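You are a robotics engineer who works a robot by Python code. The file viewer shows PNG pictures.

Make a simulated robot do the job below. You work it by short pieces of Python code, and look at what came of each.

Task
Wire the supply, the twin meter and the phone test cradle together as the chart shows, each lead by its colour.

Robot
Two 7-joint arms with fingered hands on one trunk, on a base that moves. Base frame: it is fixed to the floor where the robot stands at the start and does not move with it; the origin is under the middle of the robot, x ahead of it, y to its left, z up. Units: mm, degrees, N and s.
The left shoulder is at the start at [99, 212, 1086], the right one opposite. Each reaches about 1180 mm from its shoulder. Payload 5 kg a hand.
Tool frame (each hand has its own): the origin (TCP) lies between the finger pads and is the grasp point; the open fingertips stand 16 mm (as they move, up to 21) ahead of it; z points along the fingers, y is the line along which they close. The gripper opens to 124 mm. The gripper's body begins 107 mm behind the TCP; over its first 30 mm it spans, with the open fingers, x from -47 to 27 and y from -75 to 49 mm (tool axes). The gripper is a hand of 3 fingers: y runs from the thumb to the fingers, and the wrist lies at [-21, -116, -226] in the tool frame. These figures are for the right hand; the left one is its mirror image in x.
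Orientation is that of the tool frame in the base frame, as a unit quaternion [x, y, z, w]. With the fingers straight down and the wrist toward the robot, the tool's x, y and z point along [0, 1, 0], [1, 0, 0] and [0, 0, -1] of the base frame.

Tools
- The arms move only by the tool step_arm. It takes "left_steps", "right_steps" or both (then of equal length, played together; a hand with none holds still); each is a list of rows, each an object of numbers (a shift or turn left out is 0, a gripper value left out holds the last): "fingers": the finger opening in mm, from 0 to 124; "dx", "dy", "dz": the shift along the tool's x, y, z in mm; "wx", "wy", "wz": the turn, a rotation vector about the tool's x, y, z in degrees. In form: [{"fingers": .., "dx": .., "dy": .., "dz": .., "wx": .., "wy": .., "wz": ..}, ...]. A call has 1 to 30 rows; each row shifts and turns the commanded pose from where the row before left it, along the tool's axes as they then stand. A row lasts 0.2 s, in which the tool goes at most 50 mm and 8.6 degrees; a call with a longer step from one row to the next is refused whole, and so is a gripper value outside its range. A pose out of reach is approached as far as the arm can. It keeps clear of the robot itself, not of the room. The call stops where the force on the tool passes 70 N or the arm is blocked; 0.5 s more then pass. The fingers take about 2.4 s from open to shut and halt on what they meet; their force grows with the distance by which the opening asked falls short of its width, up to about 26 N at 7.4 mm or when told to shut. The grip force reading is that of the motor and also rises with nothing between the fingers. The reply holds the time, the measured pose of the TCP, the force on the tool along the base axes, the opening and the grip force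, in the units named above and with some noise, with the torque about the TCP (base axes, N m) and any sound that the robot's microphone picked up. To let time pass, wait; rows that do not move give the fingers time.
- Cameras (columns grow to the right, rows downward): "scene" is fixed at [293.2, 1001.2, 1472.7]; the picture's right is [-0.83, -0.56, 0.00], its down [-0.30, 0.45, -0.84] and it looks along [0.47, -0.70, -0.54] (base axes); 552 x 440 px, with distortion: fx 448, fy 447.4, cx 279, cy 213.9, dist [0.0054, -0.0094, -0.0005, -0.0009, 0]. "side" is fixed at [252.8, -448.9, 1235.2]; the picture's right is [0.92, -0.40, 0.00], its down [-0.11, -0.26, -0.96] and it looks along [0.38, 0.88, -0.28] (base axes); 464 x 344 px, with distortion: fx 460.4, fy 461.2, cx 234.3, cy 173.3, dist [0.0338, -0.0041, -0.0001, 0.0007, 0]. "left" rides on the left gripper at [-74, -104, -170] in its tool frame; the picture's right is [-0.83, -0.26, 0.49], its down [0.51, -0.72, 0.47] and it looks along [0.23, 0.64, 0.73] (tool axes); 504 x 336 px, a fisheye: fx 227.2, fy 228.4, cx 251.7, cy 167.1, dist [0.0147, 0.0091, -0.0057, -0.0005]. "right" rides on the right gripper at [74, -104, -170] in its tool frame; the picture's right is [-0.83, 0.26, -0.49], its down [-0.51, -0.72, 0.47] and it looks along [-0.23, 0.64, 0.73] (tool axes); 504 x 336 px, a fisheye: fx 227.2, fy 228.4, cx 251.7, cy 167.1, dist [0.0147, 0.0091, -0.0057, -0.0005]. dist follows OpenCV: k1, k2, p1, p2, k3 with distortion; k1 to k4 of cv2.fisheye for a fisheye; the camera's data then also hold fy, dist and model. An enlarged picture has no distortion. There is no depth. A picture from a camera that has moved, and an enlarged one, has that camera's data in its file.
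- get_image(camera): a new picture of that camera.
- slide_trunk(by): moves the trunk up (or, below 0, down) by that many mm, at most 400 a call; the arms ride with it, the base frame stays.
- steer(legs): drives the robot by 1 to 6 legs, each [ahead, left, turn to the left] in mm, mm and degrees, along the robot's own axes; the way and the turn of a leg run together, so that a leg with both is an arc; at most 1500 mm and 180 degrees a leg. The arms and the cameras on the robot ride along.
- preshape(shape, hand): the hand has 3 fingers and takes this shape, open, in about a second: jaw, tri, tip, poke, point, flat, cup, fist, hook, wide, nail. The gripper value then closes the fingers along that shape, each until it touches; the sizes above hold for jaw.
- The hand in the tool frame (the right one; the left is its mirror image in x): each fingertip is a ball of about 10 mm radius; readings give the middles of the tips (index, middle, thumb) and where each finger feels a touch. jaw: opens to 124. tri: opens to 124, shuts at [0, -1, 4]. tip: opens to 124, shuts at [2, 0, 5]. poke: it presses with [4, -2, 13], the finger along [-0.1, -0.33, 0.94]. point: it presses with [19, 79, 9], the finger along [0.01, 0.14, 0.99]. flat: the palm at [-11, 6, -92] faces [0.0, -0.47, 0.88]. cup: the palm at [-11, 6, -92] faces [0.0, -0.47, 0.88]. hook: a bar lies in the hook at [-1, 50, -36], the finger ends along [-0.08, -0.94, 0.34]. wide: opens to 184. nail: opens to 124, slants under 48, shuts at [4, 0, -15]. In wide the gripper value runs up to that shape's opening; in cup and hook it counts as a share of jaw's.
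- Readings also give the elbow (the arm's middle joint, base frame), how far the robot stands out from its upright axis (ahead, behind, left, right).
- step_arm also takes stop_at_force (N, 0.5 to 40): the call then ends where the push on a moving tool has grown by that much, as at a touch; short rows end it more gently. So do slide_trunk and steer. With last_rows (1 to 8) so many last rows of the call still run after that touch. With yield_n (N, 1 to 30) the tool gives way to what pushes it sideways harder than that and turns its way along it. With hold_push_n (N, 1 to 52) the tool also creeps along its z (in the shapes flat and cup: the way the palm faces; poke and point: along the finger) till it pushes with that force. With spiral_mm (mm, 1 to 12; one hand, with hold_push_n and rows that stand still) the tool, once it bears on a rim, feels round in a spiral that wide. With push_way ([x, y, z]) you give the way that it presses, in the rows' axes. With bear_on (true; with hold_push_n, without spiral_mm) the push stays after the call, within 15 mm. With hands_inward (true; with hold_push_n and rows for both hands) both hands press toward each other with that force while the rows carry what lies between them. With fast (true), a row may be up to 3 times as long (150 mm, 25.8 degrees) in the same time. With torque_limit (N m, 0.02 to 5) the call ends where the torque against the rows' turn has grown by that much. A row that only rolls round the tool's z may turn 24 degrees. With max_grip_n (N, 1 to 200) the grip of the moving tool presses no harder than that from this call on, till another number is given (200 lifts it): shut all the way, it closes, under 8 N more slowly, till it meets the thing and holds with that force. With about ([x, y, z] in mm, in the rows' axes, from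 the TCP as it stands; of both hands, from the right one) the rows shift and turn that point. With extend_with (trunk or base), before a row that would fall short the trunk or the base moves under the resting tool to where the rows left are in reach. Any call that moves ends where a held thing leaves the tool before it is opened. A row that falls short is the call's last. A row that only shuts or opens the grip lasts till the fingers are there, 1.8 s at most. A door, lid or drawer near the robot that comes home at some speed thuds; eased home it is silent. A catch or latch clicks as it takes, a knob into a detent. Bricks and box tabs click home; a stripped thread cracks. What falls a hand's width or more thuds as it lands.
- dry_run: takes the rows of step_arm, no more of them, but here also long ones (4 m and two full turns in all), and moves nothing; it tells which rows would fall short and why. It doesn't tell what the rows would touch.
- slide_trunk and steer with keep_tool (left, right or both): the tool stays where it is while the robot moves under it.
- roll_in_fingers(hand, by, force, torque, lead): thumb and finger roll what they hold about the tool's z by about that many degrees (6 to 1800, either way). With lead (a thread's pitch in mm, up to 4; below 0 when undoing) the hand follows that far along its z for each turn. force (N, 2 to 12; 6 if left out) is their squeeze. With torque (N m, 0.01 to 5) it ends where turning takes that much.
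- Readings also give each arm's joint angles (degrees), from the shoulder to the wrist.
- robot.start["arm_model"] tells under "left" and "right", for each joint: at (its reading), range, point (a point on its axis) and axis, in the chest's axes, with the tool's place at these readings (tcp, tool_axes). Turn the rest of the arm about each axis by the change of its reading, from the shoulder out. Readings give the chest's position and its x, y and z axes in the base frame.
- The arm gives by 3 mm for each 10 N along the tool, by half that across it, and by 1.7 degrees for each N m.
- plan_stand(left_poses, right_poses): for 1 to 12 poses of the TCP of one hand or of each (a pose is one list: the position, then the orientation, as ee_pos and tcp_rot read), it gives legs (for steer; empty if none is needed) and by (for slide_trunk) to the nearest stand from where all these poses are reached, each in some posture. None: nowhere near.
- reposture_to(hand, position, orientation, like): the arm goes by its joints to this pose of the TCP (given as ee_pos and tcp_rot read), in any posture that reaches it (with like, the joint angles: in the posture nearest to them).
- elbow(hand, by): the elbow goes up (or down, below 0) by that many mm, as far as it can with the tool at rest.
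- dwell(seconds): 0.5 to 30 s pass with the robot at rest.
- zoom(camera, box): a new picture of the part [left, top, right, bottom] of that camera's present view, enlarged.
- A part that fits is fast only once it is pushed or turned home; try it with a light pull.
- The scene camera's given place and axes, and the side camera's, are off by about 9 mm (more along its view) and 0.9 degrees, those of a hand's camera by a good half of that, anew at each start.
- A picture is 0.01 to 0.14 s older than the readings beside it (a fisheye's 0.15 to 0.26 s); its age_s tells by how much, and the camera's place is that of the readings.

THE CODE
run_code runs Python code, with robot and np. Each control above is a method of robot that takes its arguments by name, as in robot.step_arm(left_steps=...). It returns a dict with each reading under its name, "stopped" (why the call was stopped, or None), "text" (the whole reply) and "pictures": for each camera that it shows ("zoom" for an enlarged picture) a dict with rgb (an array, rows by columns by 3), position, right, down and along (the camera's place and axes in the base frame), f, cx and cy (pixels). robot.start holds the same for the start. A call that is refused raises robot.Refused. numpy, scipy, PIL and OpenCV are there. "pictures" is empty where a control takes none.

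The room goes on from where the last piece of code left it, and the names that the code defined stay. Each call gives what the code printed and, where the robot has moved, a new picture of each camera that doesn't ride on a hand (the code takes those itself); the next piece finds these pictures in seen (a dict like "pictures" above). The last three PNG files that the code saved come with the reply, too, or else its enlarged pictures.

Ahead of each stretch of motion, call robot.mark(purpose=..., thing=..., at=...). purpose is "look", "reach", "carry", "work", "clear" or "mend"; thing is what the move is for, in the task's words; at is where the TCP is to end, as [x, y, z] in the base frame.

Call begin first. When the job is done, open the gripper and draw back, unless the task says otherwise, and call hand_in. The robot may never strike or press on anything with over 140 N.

Request:
begin()

```text
The code runs in /workdir/runs/start0.
t: 0.0
left_ee_pos: [475.4, 540.0, 1143.1]
left_tcp_rot: [0.707, 0.707, 0.0, 0.001]
left_force: [0.3, -0.9, -0.1]
left_wrist_torque: [0.0, 0.0, 0.0]
left_gripper_width: 123.4
left_finger_force: 0.1
left_shape: jaw
left_fingertips: [[-9.0, 71.0, 4.6], [15.0, 71.2, 4.4], [0.1, -72.4, 1.8]]
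left_joint angles: [31.7, 78.8, 56.8, 120.5, 90.2, -106.9, 22.0]
left_elbow: [111.9, 686.1, 1020.7]
right_ee_pos: [677.2, 33.7, 1067.0]
right_tcp_rot: [0.708, 0.707, 0.0, 0.0]
right_force: [-0.1, -0.4, 0.3]
right_wrist_torque: [-0.04, 0.04, 0.01]
right_gripper_width: 123.7
right_finger_force: 0.1
right_shape: jaw
right_fingertips: [[8.4, 70.8, 4.3], [-15.5, 71.8, 4.7], [0.5, -72.0, 1.3]]
right_joint angles: [121.8, 23.1, -57.7, 115.4, 58.7, -115.2, 74.1]
right_elbow: [550.0, -372.2, 1074.8]
trunk travel left (down, up): [-275.0, 288.0]
robot x, y, heading: [0.1, 0.8, -0.1]
stands out: [772.0, 297.0, 766.0, 458.0]
chest position: [83.4, -0.3, 1097.8]
chest axes: [[0.8074, 0.0, -0.59], [0.0, 1.0, 0.0], [0.59, 0.0, 0.8074]]
at 0 s; pictures: scene, side
```

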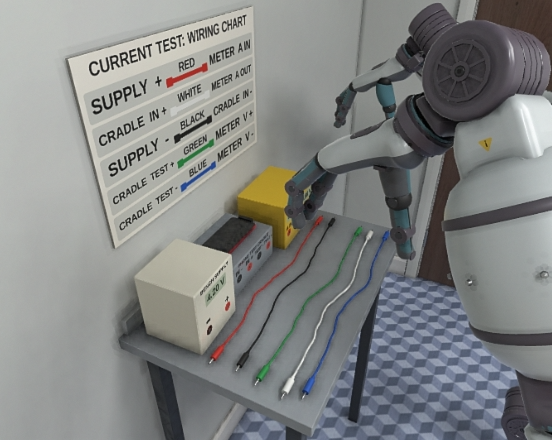

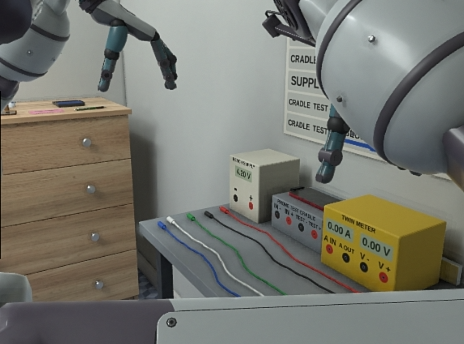

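```python
import json
from PIL import Image
print(robot.start.keys())
for k,v in robot.start['pictures'].items():
    print(k,{a:b for a,b in v.items() if a!='rgb'})
print(robot.start['arm_model'])
def save(p,name,scale=1):
    im=Image.fromarray(np.asarray(p['rgb']).astype('uint8'))
    if scale!=1: im=im.resize((int(im.width*scale),int(im.height*scale)),Image.LANCZOS)
    im.save(name)
z1=robot.zoom(camera='scene',box=[60,0,270,250])
print(z1['text'])
print({a:b for a,b in z1['pictures']['zoom'].items() if a!='rgb'}, z1['pictures']['zoom']['rgb'].shape)
z2=robot.zoom(camera='scene',box=[120,160,400,420])
z3=robot.zoom(camera='side',box=[210,140,450,310])
save(z1['pictures']['zoom'],'z1.png');save(z2['pictures']['zoom'],'z2.png');save(z3['pictures']['zoom'],'z3.png')
```

```text
dict_keys(['stopped', 'text', 't', 'left_ee_pos', 'left_tcp_rot', 'left_force', 'left_wrist_torque', 'left_gripper_width', 'left_finger_force', 'left_shape', 'left_fingertips', 'left_joint angles', 'left_elbow', 'right_ee_pos', 'right_tcp_rot', 'right_force', 'right_wrist_torque', 'right_gripper_width', 'right_finger_force', 'right_shape', 'right_fingertips', 'right_joint angles', 'right_elbow', 'trunk travel left (down, up)', 'robot x, y, heading', 'stands out', 'chest position', 'chest axes', 'pictures', 'arm_model'])
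scene {'position': array([ 293.2, 1001.2, 1472.7]), 'right': array([-0.8311, -0.5562,  0.    ]), 'down': array([-0.3005,  0.449 , -0.8415]), 'along': array([ 0.468 , -0.6993, -0.5403]), 'f': 448.0, 'cx': 279.0, 'cy': 213.9, 'fy': 447.4, 'dist': array([ 0.0054, -0.0094, -0.0005, -0.0009,  0.    ]), 'model': 'radial', 'age_s': 0.056}
right {'position': array([ 575.8,  107.4, 1238. ]), 'right': array([ 0.2611, -0.8305,  0.492 ]), 'down': array([-0.7215, -0.5064, -0.472 ]), 'along': array([ 0.6412, -0.2317, -0.7315]), 'f': 227.2, 'cx': 251.7, 'cy': 167.1, 'fy': 228.4, 'dist': array([ 0.0147,  0.0091, -0.0057, -0.0005]), 'model': 'fisheye', 'age_s': 0.234}
left {'position': array([ 371.9,  466.2, 1312.7]), 'right': array([-0.262 , -0.8306, -0.4913]), 'down': array([-0.7212,  0.5068, -0.4723]), 'along': array([ 0.6413,  0.2306, -0.7318]), 'f': 227.2, 'cx': 251.7, 'cy': 167.1, 'fy': 228.4, 'dist': array([ 0.0147,  0.0091, -0.0057, -0.0005]), 'model': 'fisheye', 'age_s': 0.217}
side {'position': array([ 252.8, -448.9, 1235.2]), 'right': array([ 0.9161, -0.4011,  0.    ]), 'down': array([-0.1137, -0.2598, -0.959 ]), 'along': array([ 0.3846,  0.8785, -0.2836]), 'f': 460.4, 'cx': 234.3, 'cy': 173.3, 'fy': 461.2, 'dist': array([ 0.0338, -0.0041, -0.0001,  0.0007,  0.    ]), 'model': 'radial', 'age_s': 0.054}
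{'left': {'at': [31.67, 78.84, 56.81, 120.52, 90.19, -106.92, 22.02], 'range': [[-66.0, 170.0], [-23.0, 147.0], [-147.0, 147.0], [2.0, 144.0], [-164.0, 164.0], [-115.0, 115.0], [-172.0, 172.0]], 'point': [[20.0, 127.9, 0.0], [20.0, 211.7, 0.0], [34.6, 352.5, -23.6], [69.8, 686.9, -43.4], [70.6, 669.5, 101.4], [64.1, 561.8, 381.6], [116.7, 561.8, 365.7]], 'axis': [[0.0, -1.0, 0.0], [0.8511, 0.0, 0.525], [-0.1016, -0.9811, 0.1647], [0.9942, -0.1059, -0.0177], [0.0216, 0.3587, -0.9332], [-0.1085, -0.9271, -0.3588], [-0.9571, -0.0001, 0.2896]], 'slides': [False, False, False, False, False, False, False], 'tcp': [290.6, 540.5, 267.9], 'tool_axes': [[-0.0001, 1.0, 0.0], [0.8073, 0.0001, 0.5901], [0.5901, 0.0, -0.8073]]}, 'right': {'at': [121.82, 23.09, -57.7, 115.37, 58.66, -115.17, 74.14], 'range': [[-66.0, 170.0], [-23.0, 147.0], [-147.0, 147.0], [2.0, 144.0], [-164.0, 164.0], [-115.0, 115.0], [-172.0, 172.0]], 'point': [[20.0, -128.0, 0.0], [20.0, -211.7, 0.0], [132.2, -268.0, 69.6], [393.9, -371.4, 254.6], [371.9, -249.1, 330.9], [271.3, 12.3, 439.1], [324.0, 12.3, 423.2]], 'axis': [[0.0, -1.0, 0.0], [0.5273, 0.0, -0.8497], [0.7816, -0.3921, 0.485], [-0.6237, -0.4915, 0.6078], [-0.335, 0.8706, 0.3603], [0.2788, -0.2736, 0.9205], [0.957, -0.0002, -0.2899]], 'slides': [False, False, False, False, False, False, False], 'tcp': [497.9, 33.6, 325.3], 'tool_axes': [[0.0002, 1.0, 0.0002], [0.8075, -0.0003, 0.5898], [0.5898, 0.0, -0.8075]]}}
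1.77 times; it has an f, cx and cy of its own
{'position': array([ 293.2, 1001.2, 1472.7]), 'right': array([-0.8311, -0.5562,  0.    ]), 'down': array([-0.3005,  0.449 , -0.8415]), 'along': array([ 0.468 , -0.6993, -0.5403]), 'f': 793.5, 'cx': 477.4, 'cy': 378.7, 'age_s': 0.056} (443, 552, 3)
at 0 s; pictures: z1.png, z2.png, z3.png
```

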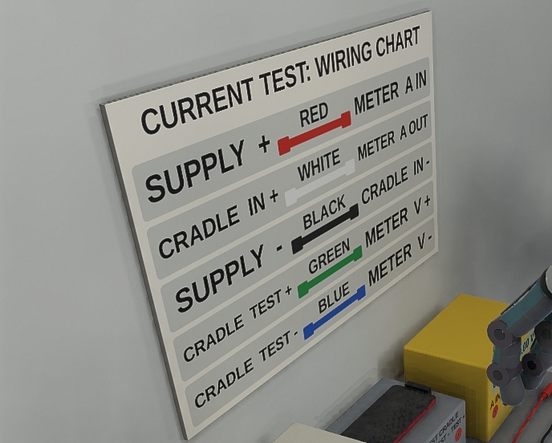

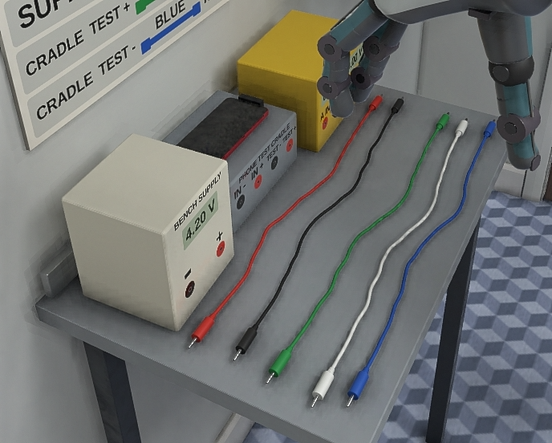

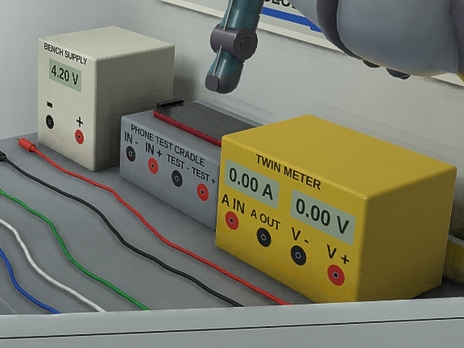

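```python
L=robot.get_image(camera='left');R=robot.get_image(camera='right')
print(L['text'])
L0=L['pictures']['left'];R0=R['pictures']['right']
save(L0,'l.png',2);save(R0,'r.png',2)
z=robot.zoom(camera='scene',box=[120,60,220,135])
z=robot.zoom(camera='scene',box=[170,25,270,180])
save(z['pictures']['zoom'],'z1.png',1.5)
```

```text
taken
at 0 s; pictures: l.png, r.png, z1.png
```

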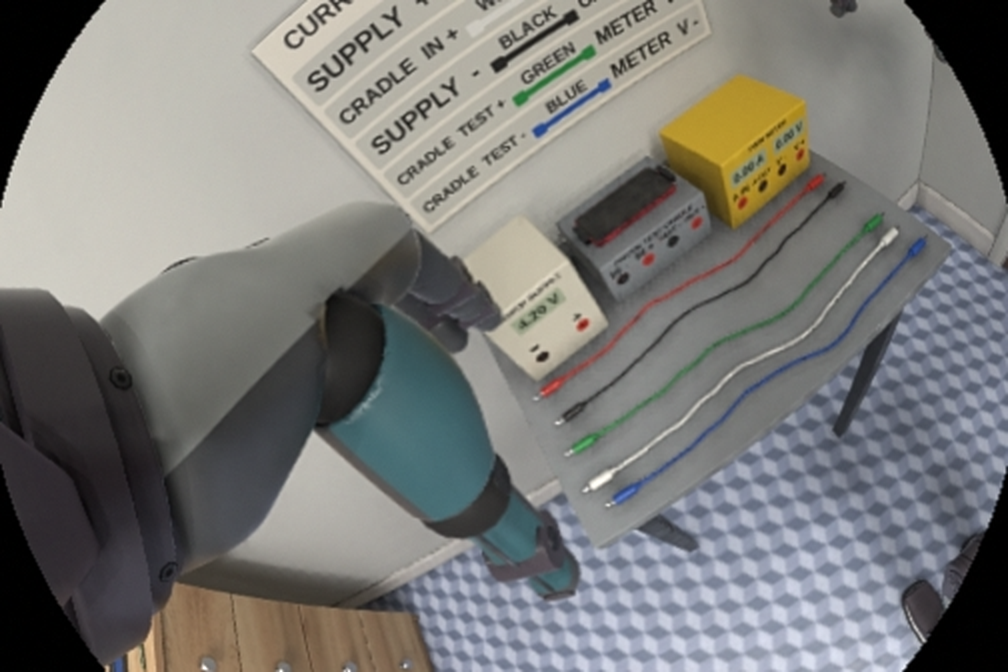

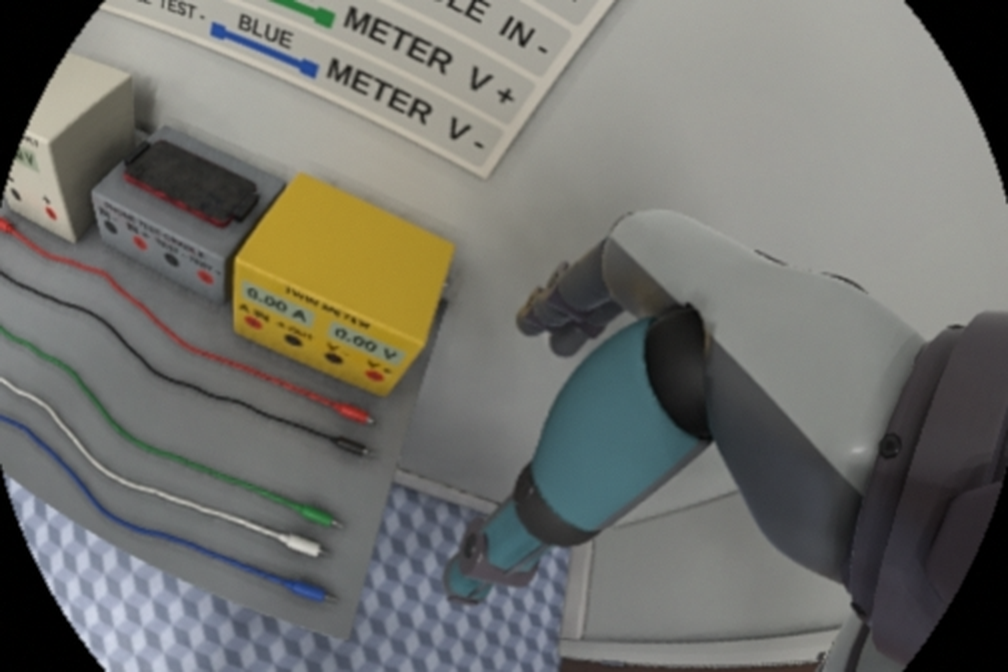

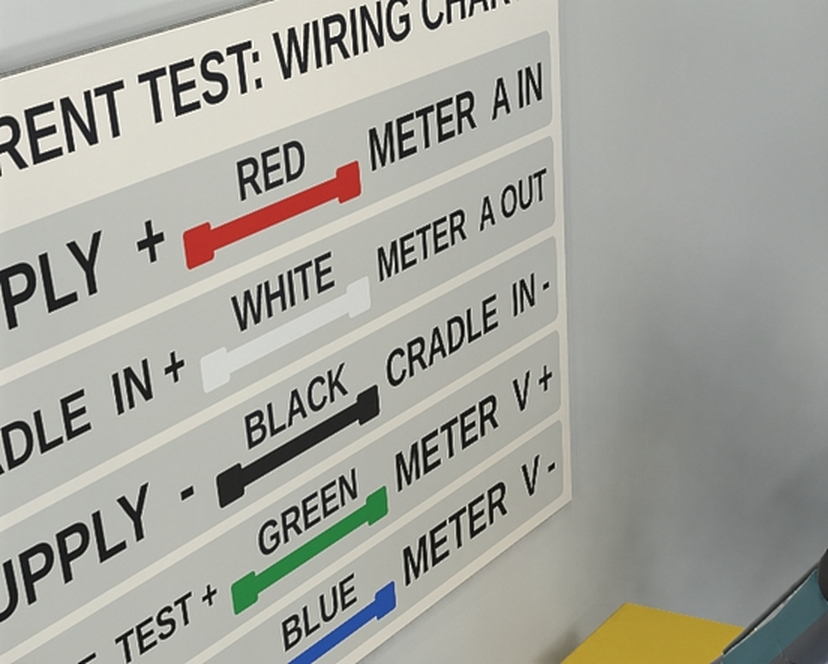

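```python
import cv2, pickle
from scipy.spatial.transform import Rotation as Rot
from PIL import ImageDraw
np.set_printoptions(precision=2,suppress=True,linewidth=150)
def camR(p): return np.array([p['right'],p['down'],p['along']],float)  # rows
def ray_c(p,u,v):
    if 'dist' in p and p.get('model')=='fisheye':
        K=np.array([[p['f'],0,p['cx']],[0,p['fy'],p['cy']],[0,0,1.]])
        x=(u-p['cx'])/p['f'];y=(v-p['cy'])/p['fy'];td=np.hypot(x,y);k=p['dist'];t=td
        for _ in range(20):
            f=t*(1+k[0]*t**2+k[1]*t**4+k[2]*t**6+k[3]*t**8)-td
            t-=f/(1+3*k[0]*t**2+5*k[1]*t**4+7*k[2]*t**6+9*k[3]*t**8)
        return np.array([np.sin(t)*x/td,np.sin(t)*y/td,np.cos(t)])
    if 'dist' in p:
        K=np.array([[p['f'],0,p['cx']],[0,p['fy'],p['cy']],[0,0,1.]])
        x,y=cv2.undistortPoints(np.array([[[u,v]]],float),K,np.array(p['dist'],float))[0,0]
    else:
        x=(u-p['cx'])/p['f'];y=(v-p['cy'])/p['f']
    d=np.array([x,y,1.]);return d/np.linalg.norm(d)
def ray(p,u,v): return np.array(p['position'],float),camR(p).T@ray_c(p,u,v)
def proj(p,X):
    c=camR(p)@(np.array(X,float)-p['position'])
    if p.get('model')=='fisheye':
        r=np.hypot(c[0],c[1]);t=np.arctan2(r,c[2]);k=p['dist']
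        td=t*(1+k[0]*t**2+k[1]*t**4+k[2]*t**6+k[3]*t**8)
        return np.array([p['f']*td*c[0]/r+p['cx'],p['fy']*td*c[1]/r+p['cy']])
    x,y=c[0]/c[2],c[1]/c[2]
    if 'dist' in p:
        k1,k2,p1,p2,k3=p['dist'];r2=x*x+y*y;s=1+k1*r2+k2*r2*r2+k3*r2**3
        x,y=x*s+2*p1*x*y+p2*(r2+2*x*x),y*s+p1*(r2+2*y*y)+2*p2*x*y
        return np.array([p['f']*x+p['cx'],p['fy']*y+p['cy']])
    return np.array([p['f']*x+p['cx'],p['f']*y+p['cy']])
def tri(rays):
    A=np.zeros((3,3));b=np.zeros(3)
    for o,d in rays:
        M=np.eye(3)-np.outer(d,d);A+=M;b+=M@o
    X=np.linalg.solve(A,b)
    return X,[round(float(np.linalg.norm(np.cross(X-o,d))),1) for o,d in rays]
def onz(p,u,v,z):
    o,d=ray(p,u,v);return o+d*(z-o[2])/d[2]
PICS={}
def zoom(cam,box,name):
    r=robot.zoom(camera=cam,box=[float(b) for b in box]);p=r['pictures']['zoom'];PICS[name]=p;return p
def grid(p,fn,scale=2,step=50,marks=None):
    im=Image.fromarray(np.asarray(p['rgb']).astype('uint8'))
    im=im.resize((int(im.width*scale),int(im.height*scale)),Image.BICUBIC)
    d=ImageDraw.Draw(im)
    if step:
      for x in range(0,p['rgb'].shape[1],step):
        d.line([((x+.5)*scale,0),((x+.5)*scale,8)],fill=(255,0,255));d.text(((x+.5)*scale+2,8),str(x),fill=(255,0,255))
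      for y in range(0,p['rgb'].shape[0],step):
        d.line([(0,(y+.5)*scale),(8,(y+.5)*scale)],fill=(255,0,255));d.text((10,(y+.5)*scale-5),str(y),fill=(255,0,255))
    for m in (marks or []):
        x,y=(m[0]+.5)*scale,(m[1]+.5)*scale
        d.line([(x-5,y),(x+5,y)],fill=(0,255,255));d.line([(x,y-5),(x,y+5)],fill=(0,255,255))
    im.save(fn)
S0=robot.start['pictures']['scene'];D0=robot.start['pictures']['side']
print('supply+',tri([ray(S0,227,306),ray(D0,251,206),ray(L0,291.5,162.5),ray(R0,26,106.5)]))
print('A in',tri([ray(D0,330,249.5),ray(L0,371,101.5),ray(R0,127,161.5)]))
print('V+',tri([ray(D0,384,278),ray(L0,400.5,77),ray(R0,187.5,187.5)]))
print('blue L',tri([ray(S0,306,392),ray(D0,163,225),ray(L0,312,247)]))
print('blue R',tri([ray(S0,386,236),ray(L0,459,123),ray(R0,155,295)]))
a=zoom('side',[220,165,300,225],'d_sup');b=zoom('side',[265,190,345,250],'d_cr');c=zoom('side',[318,228,398,288],'d_me')
grid(a,'a.png');grid(b,'b.png');grid(c,'c.png')
print(a['f'],a['rgb'].shape)
```

```text
supply+ (array([737.  , 512.82, 830.51]), [7.5, 16.4, 3.2, 12.0])
A in (array([766.39, 229.03, 834.96]), [10.5, 2.8, 11.4])
V+ (array([784.95,  99.  , 837.29]), [9.3, 2.8, 10.7])
blue L (array([517.86, 566.29, 795.89]), [8.6, 8.9, 9.0])
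blue R (array([586.08,  56.94, 793.79]), [3.9, 3.1, 0.9])
2674.4 (348, 464, 3)
at 0 s; pictures: a.png, b.png, c.png
```

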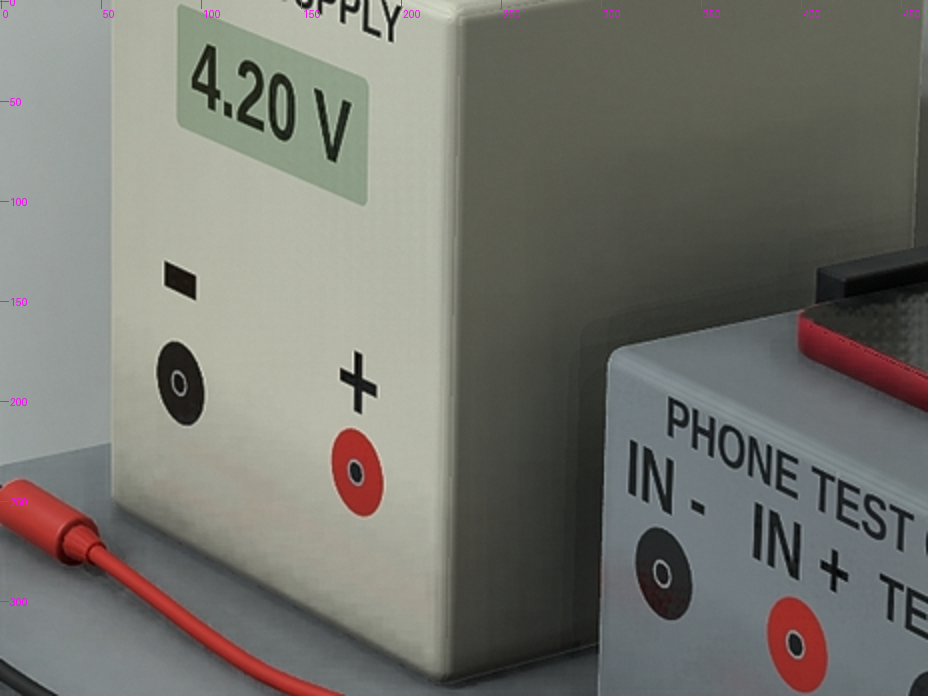

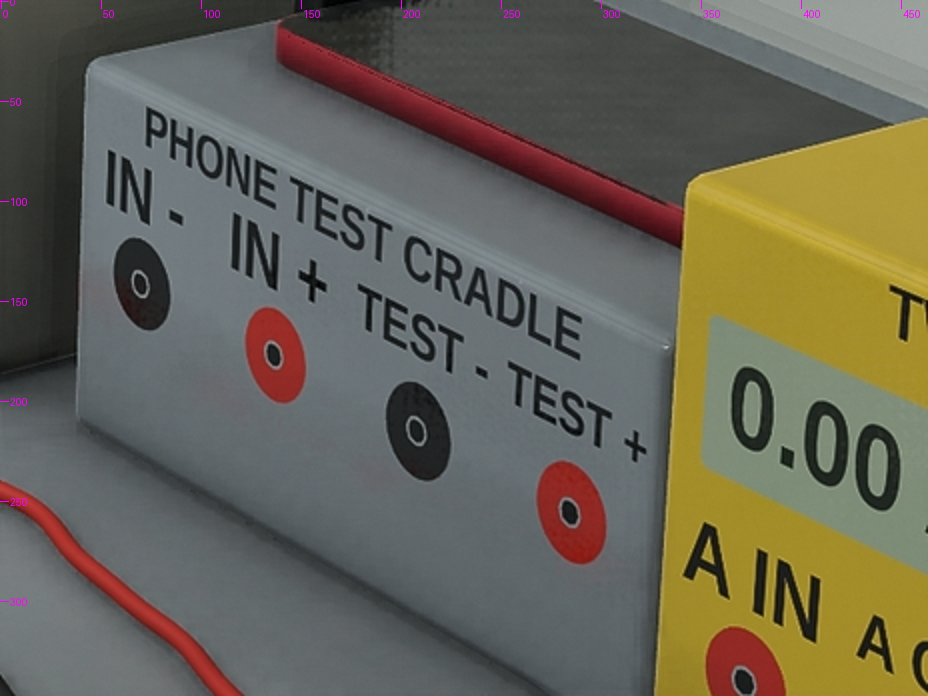

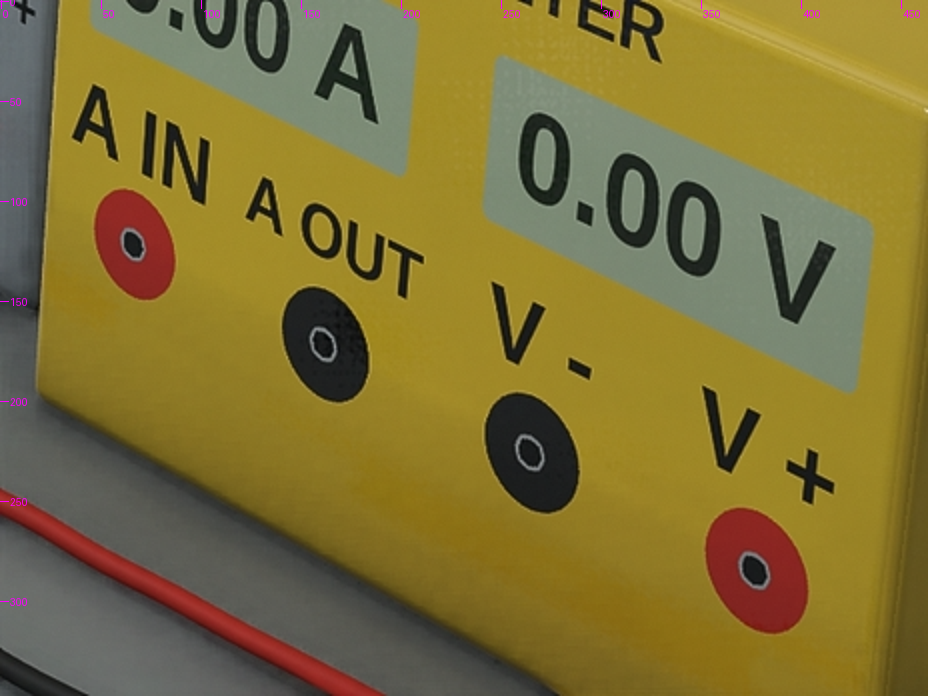

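```python
a=zoom('scene',[195,335,287,409],'s_pl1');b=zoom('scene',[250,345,342,419],'s_pl2');c=zoom('scene',[305,195,397,269],'s_pr')
grid(a,'a.png');grid(b,'b.png');grid(c,'c.png')
```

```text
at 0 s; pictures: a.png, b.png, c.png
```

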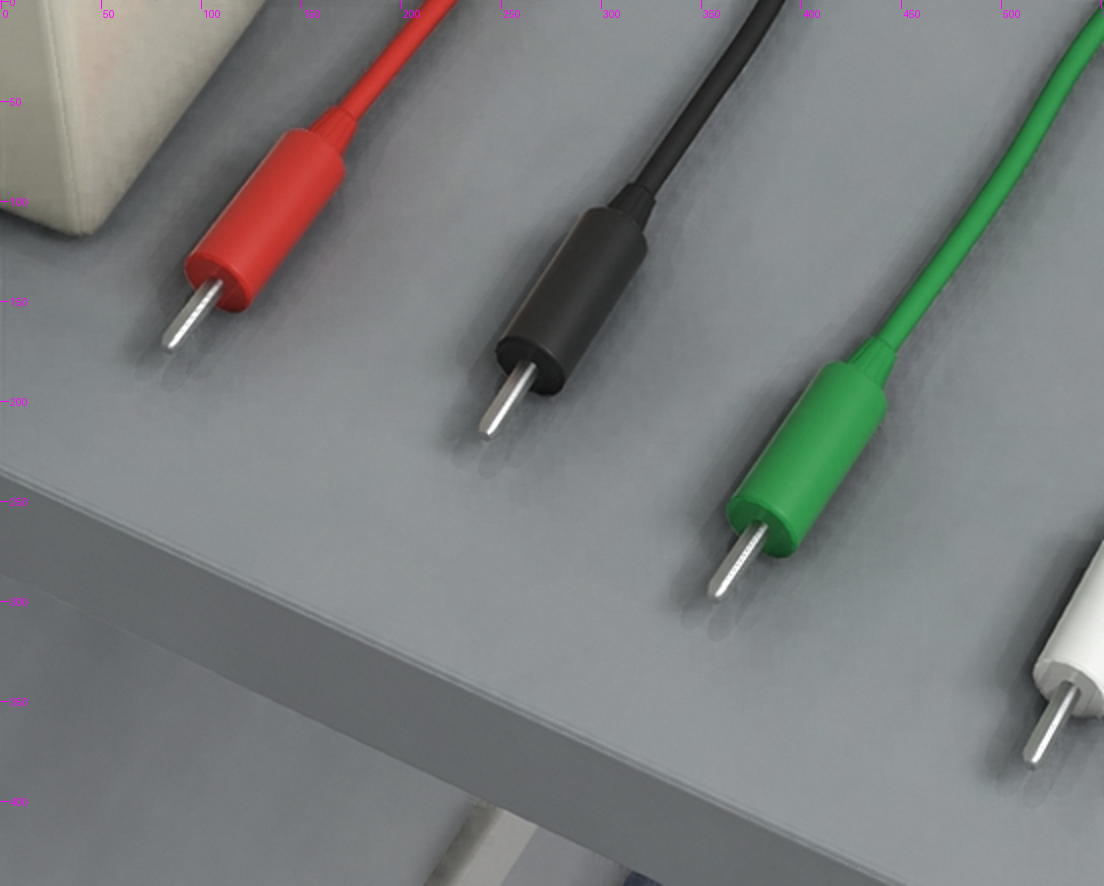

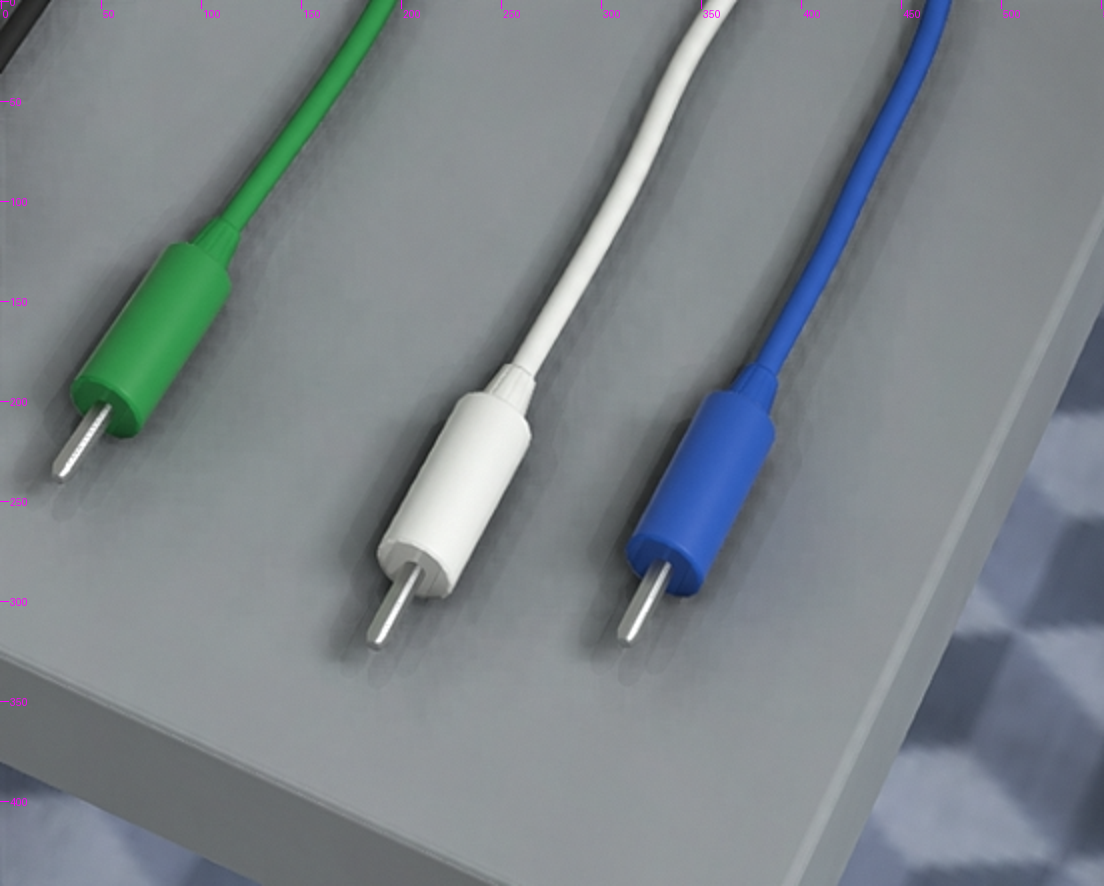

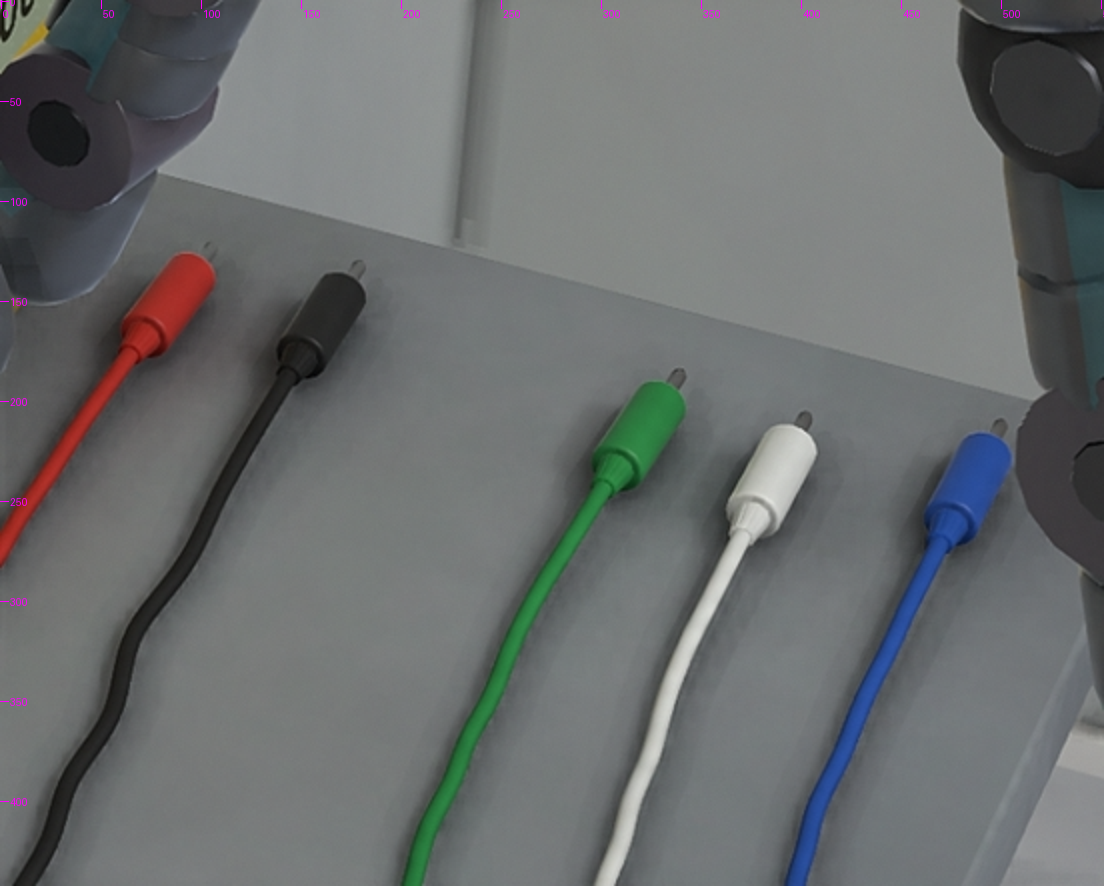

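```python
a=zoom('side',[152,190,232,250],'d_pl');b=zoom('left',[255,175,339,262],'l_pl');c=zoom('right',[115,190,205,310],'r_pr')
grid(a,'a.png');grid(b,'b.png');grid(c,'c.png')
print({k:v for k,v in b.items() if k!='rgb'})
```

```text
{'position': array([ 371.9,  466.2, 1312.7]), 'right': array([-0.26, -0.83, -0.49]), 'down': array([-0.72,  0.51, -0.47]), 'along': array([ 0.64,  0.23, -0.73]), 'f': 1175.1, 'cx': -8.4, 'cy': -40.9, 'age_s': 0.217}
at 0 s; pictures: a.png, b.png, c.png
```

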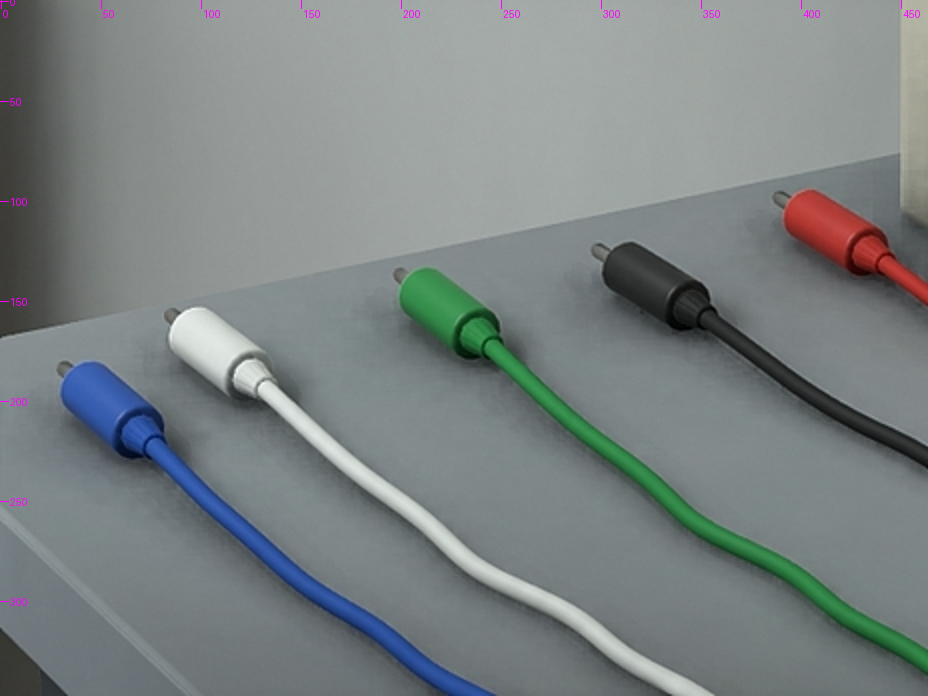

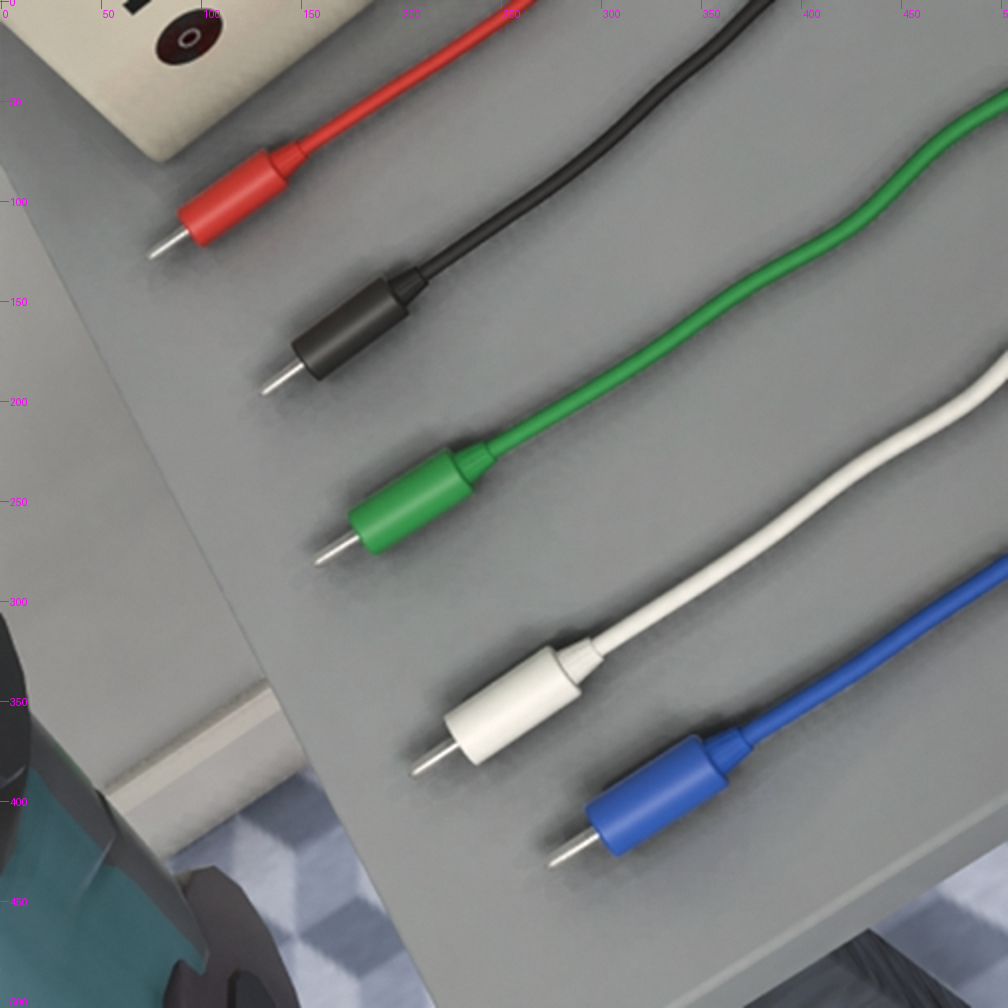

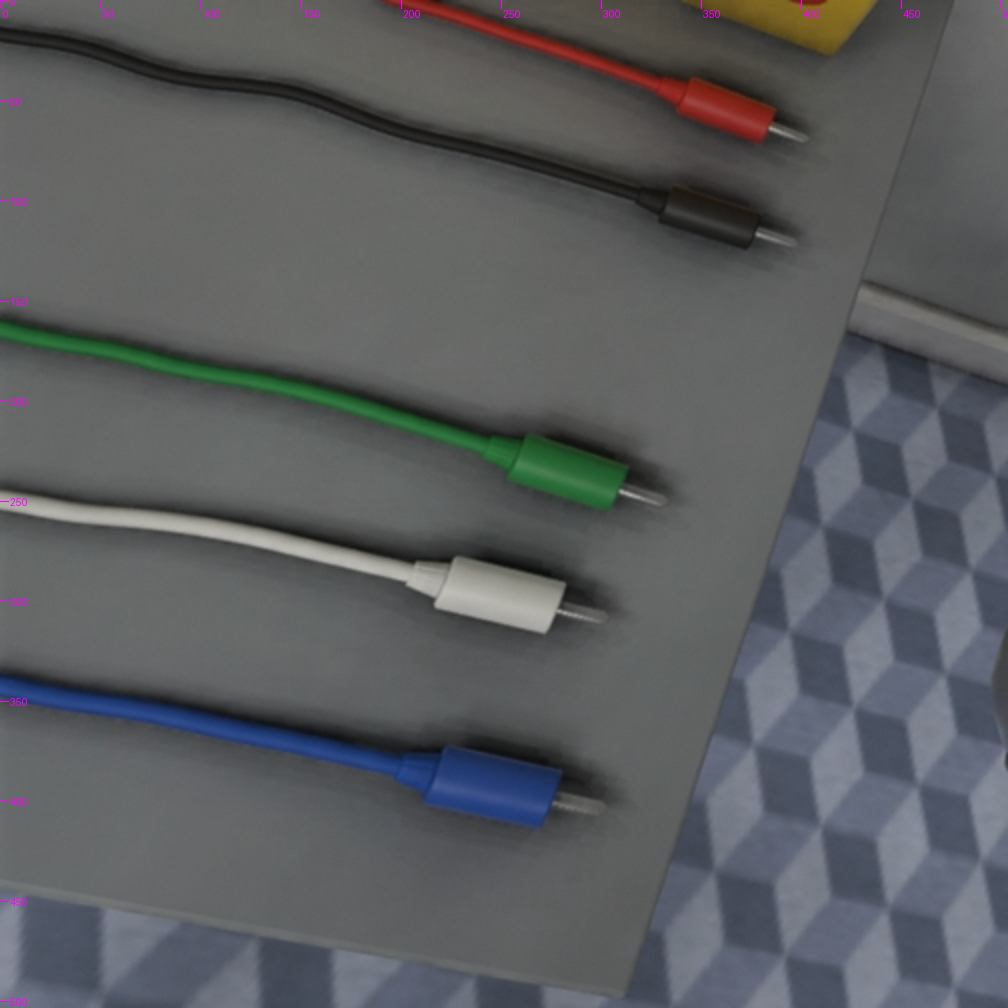

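```python
a=zoom('scene',[195,240,297,340],'s_so');b=zoom('left',[258,105,360,195],'l_so1');c=zoom('left',[345,55,440,130],'l_so2')
grid(a,'a.png');grid(b,'b.png');grid(c,'c.png')
```

```text
at 0 s; pictures: a.png, b.png, c.png
```

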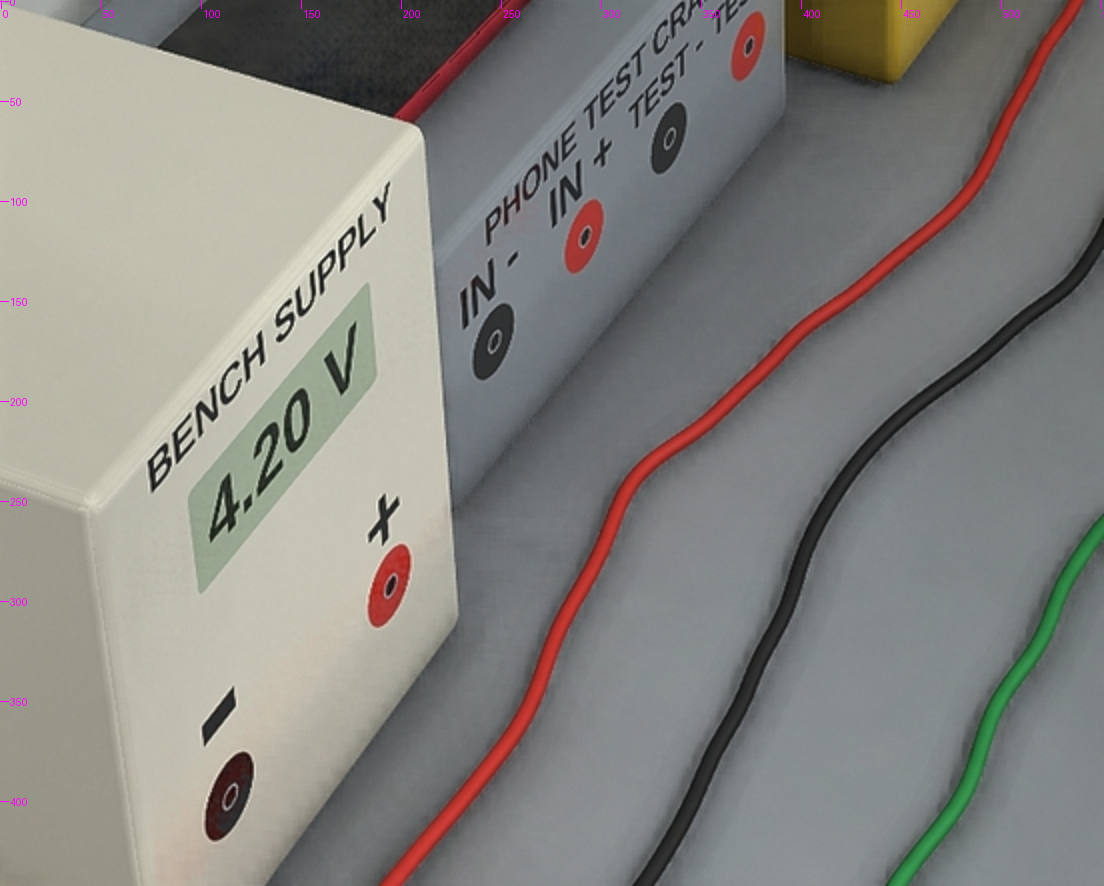

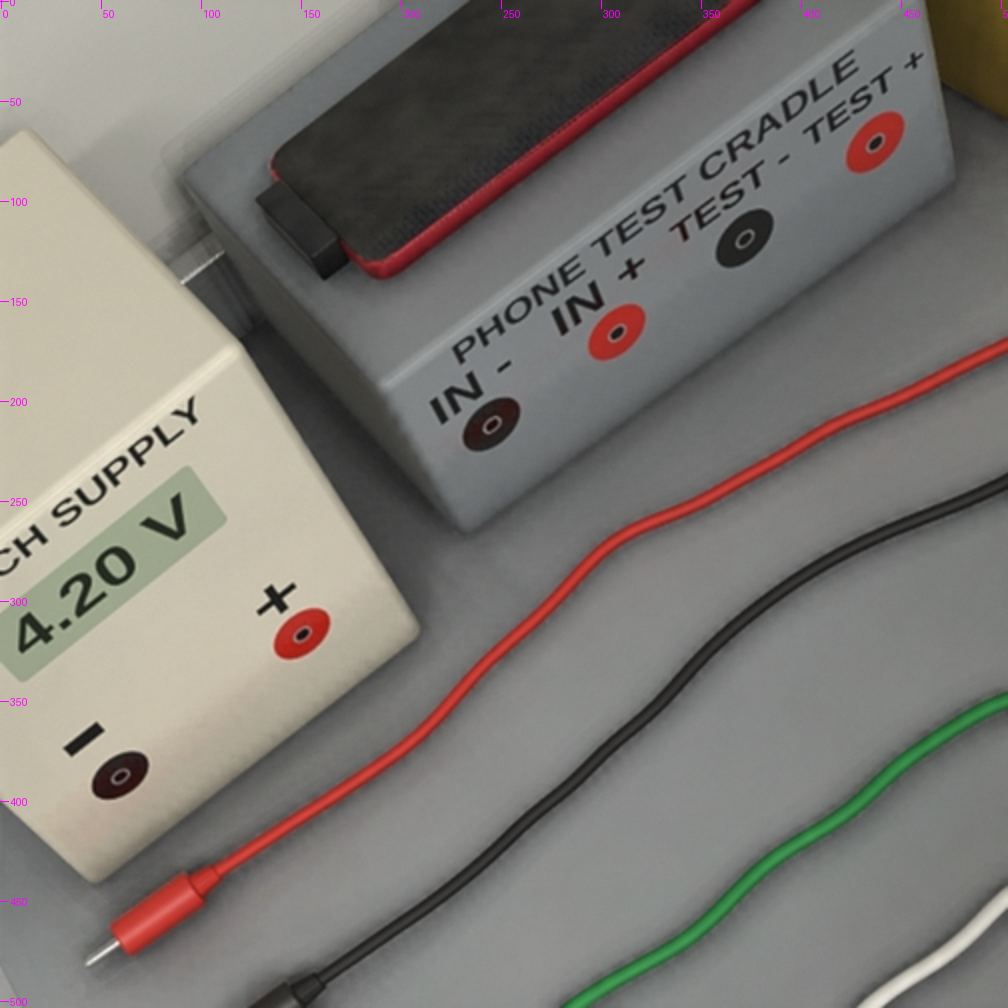

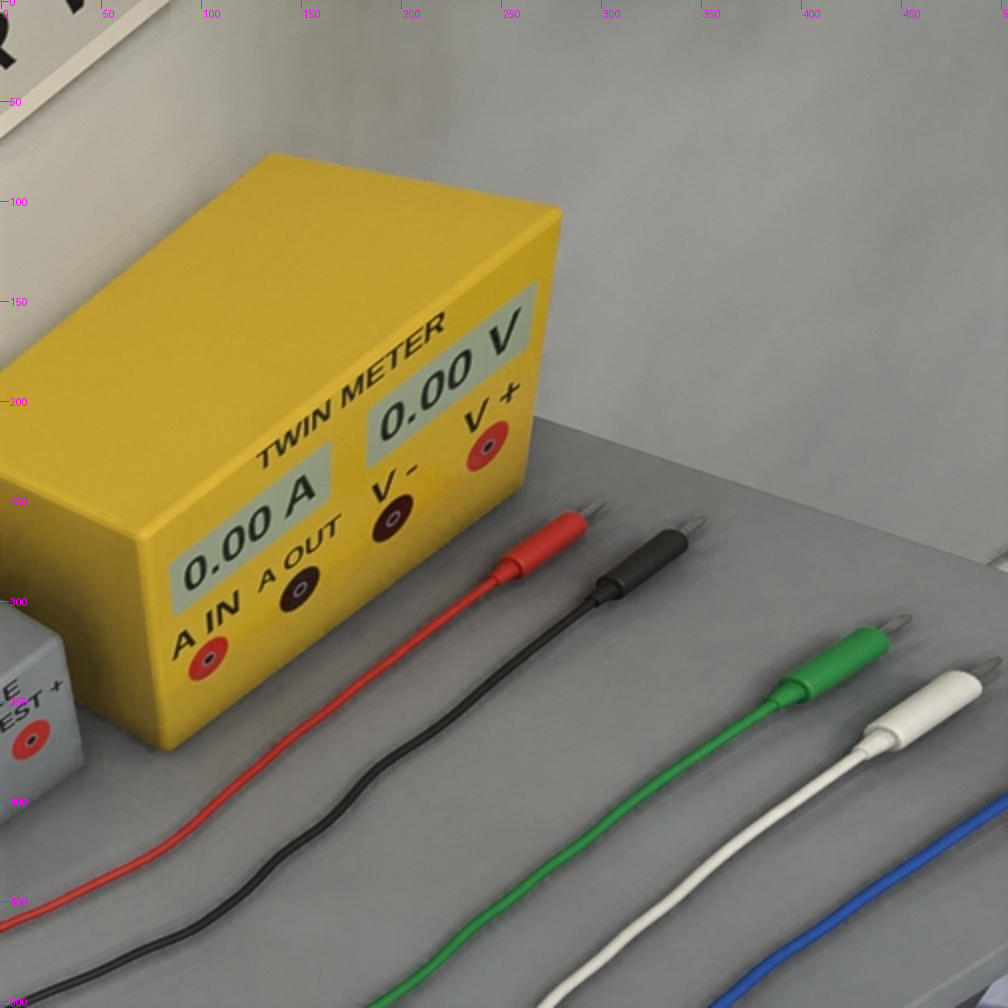

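```python
a=zoom('right',[0,80,115,160],'r_so1');b=zoom('right',[95,125,205,215],'r_so2');c=zoom('left',[395,75,480,140],'l_pr')
grid(a,'a.png');grid(b,'b.png');grid(c,'c.png')
```

```text
at 0 s; pictures: a.png, b.png, c.png
```

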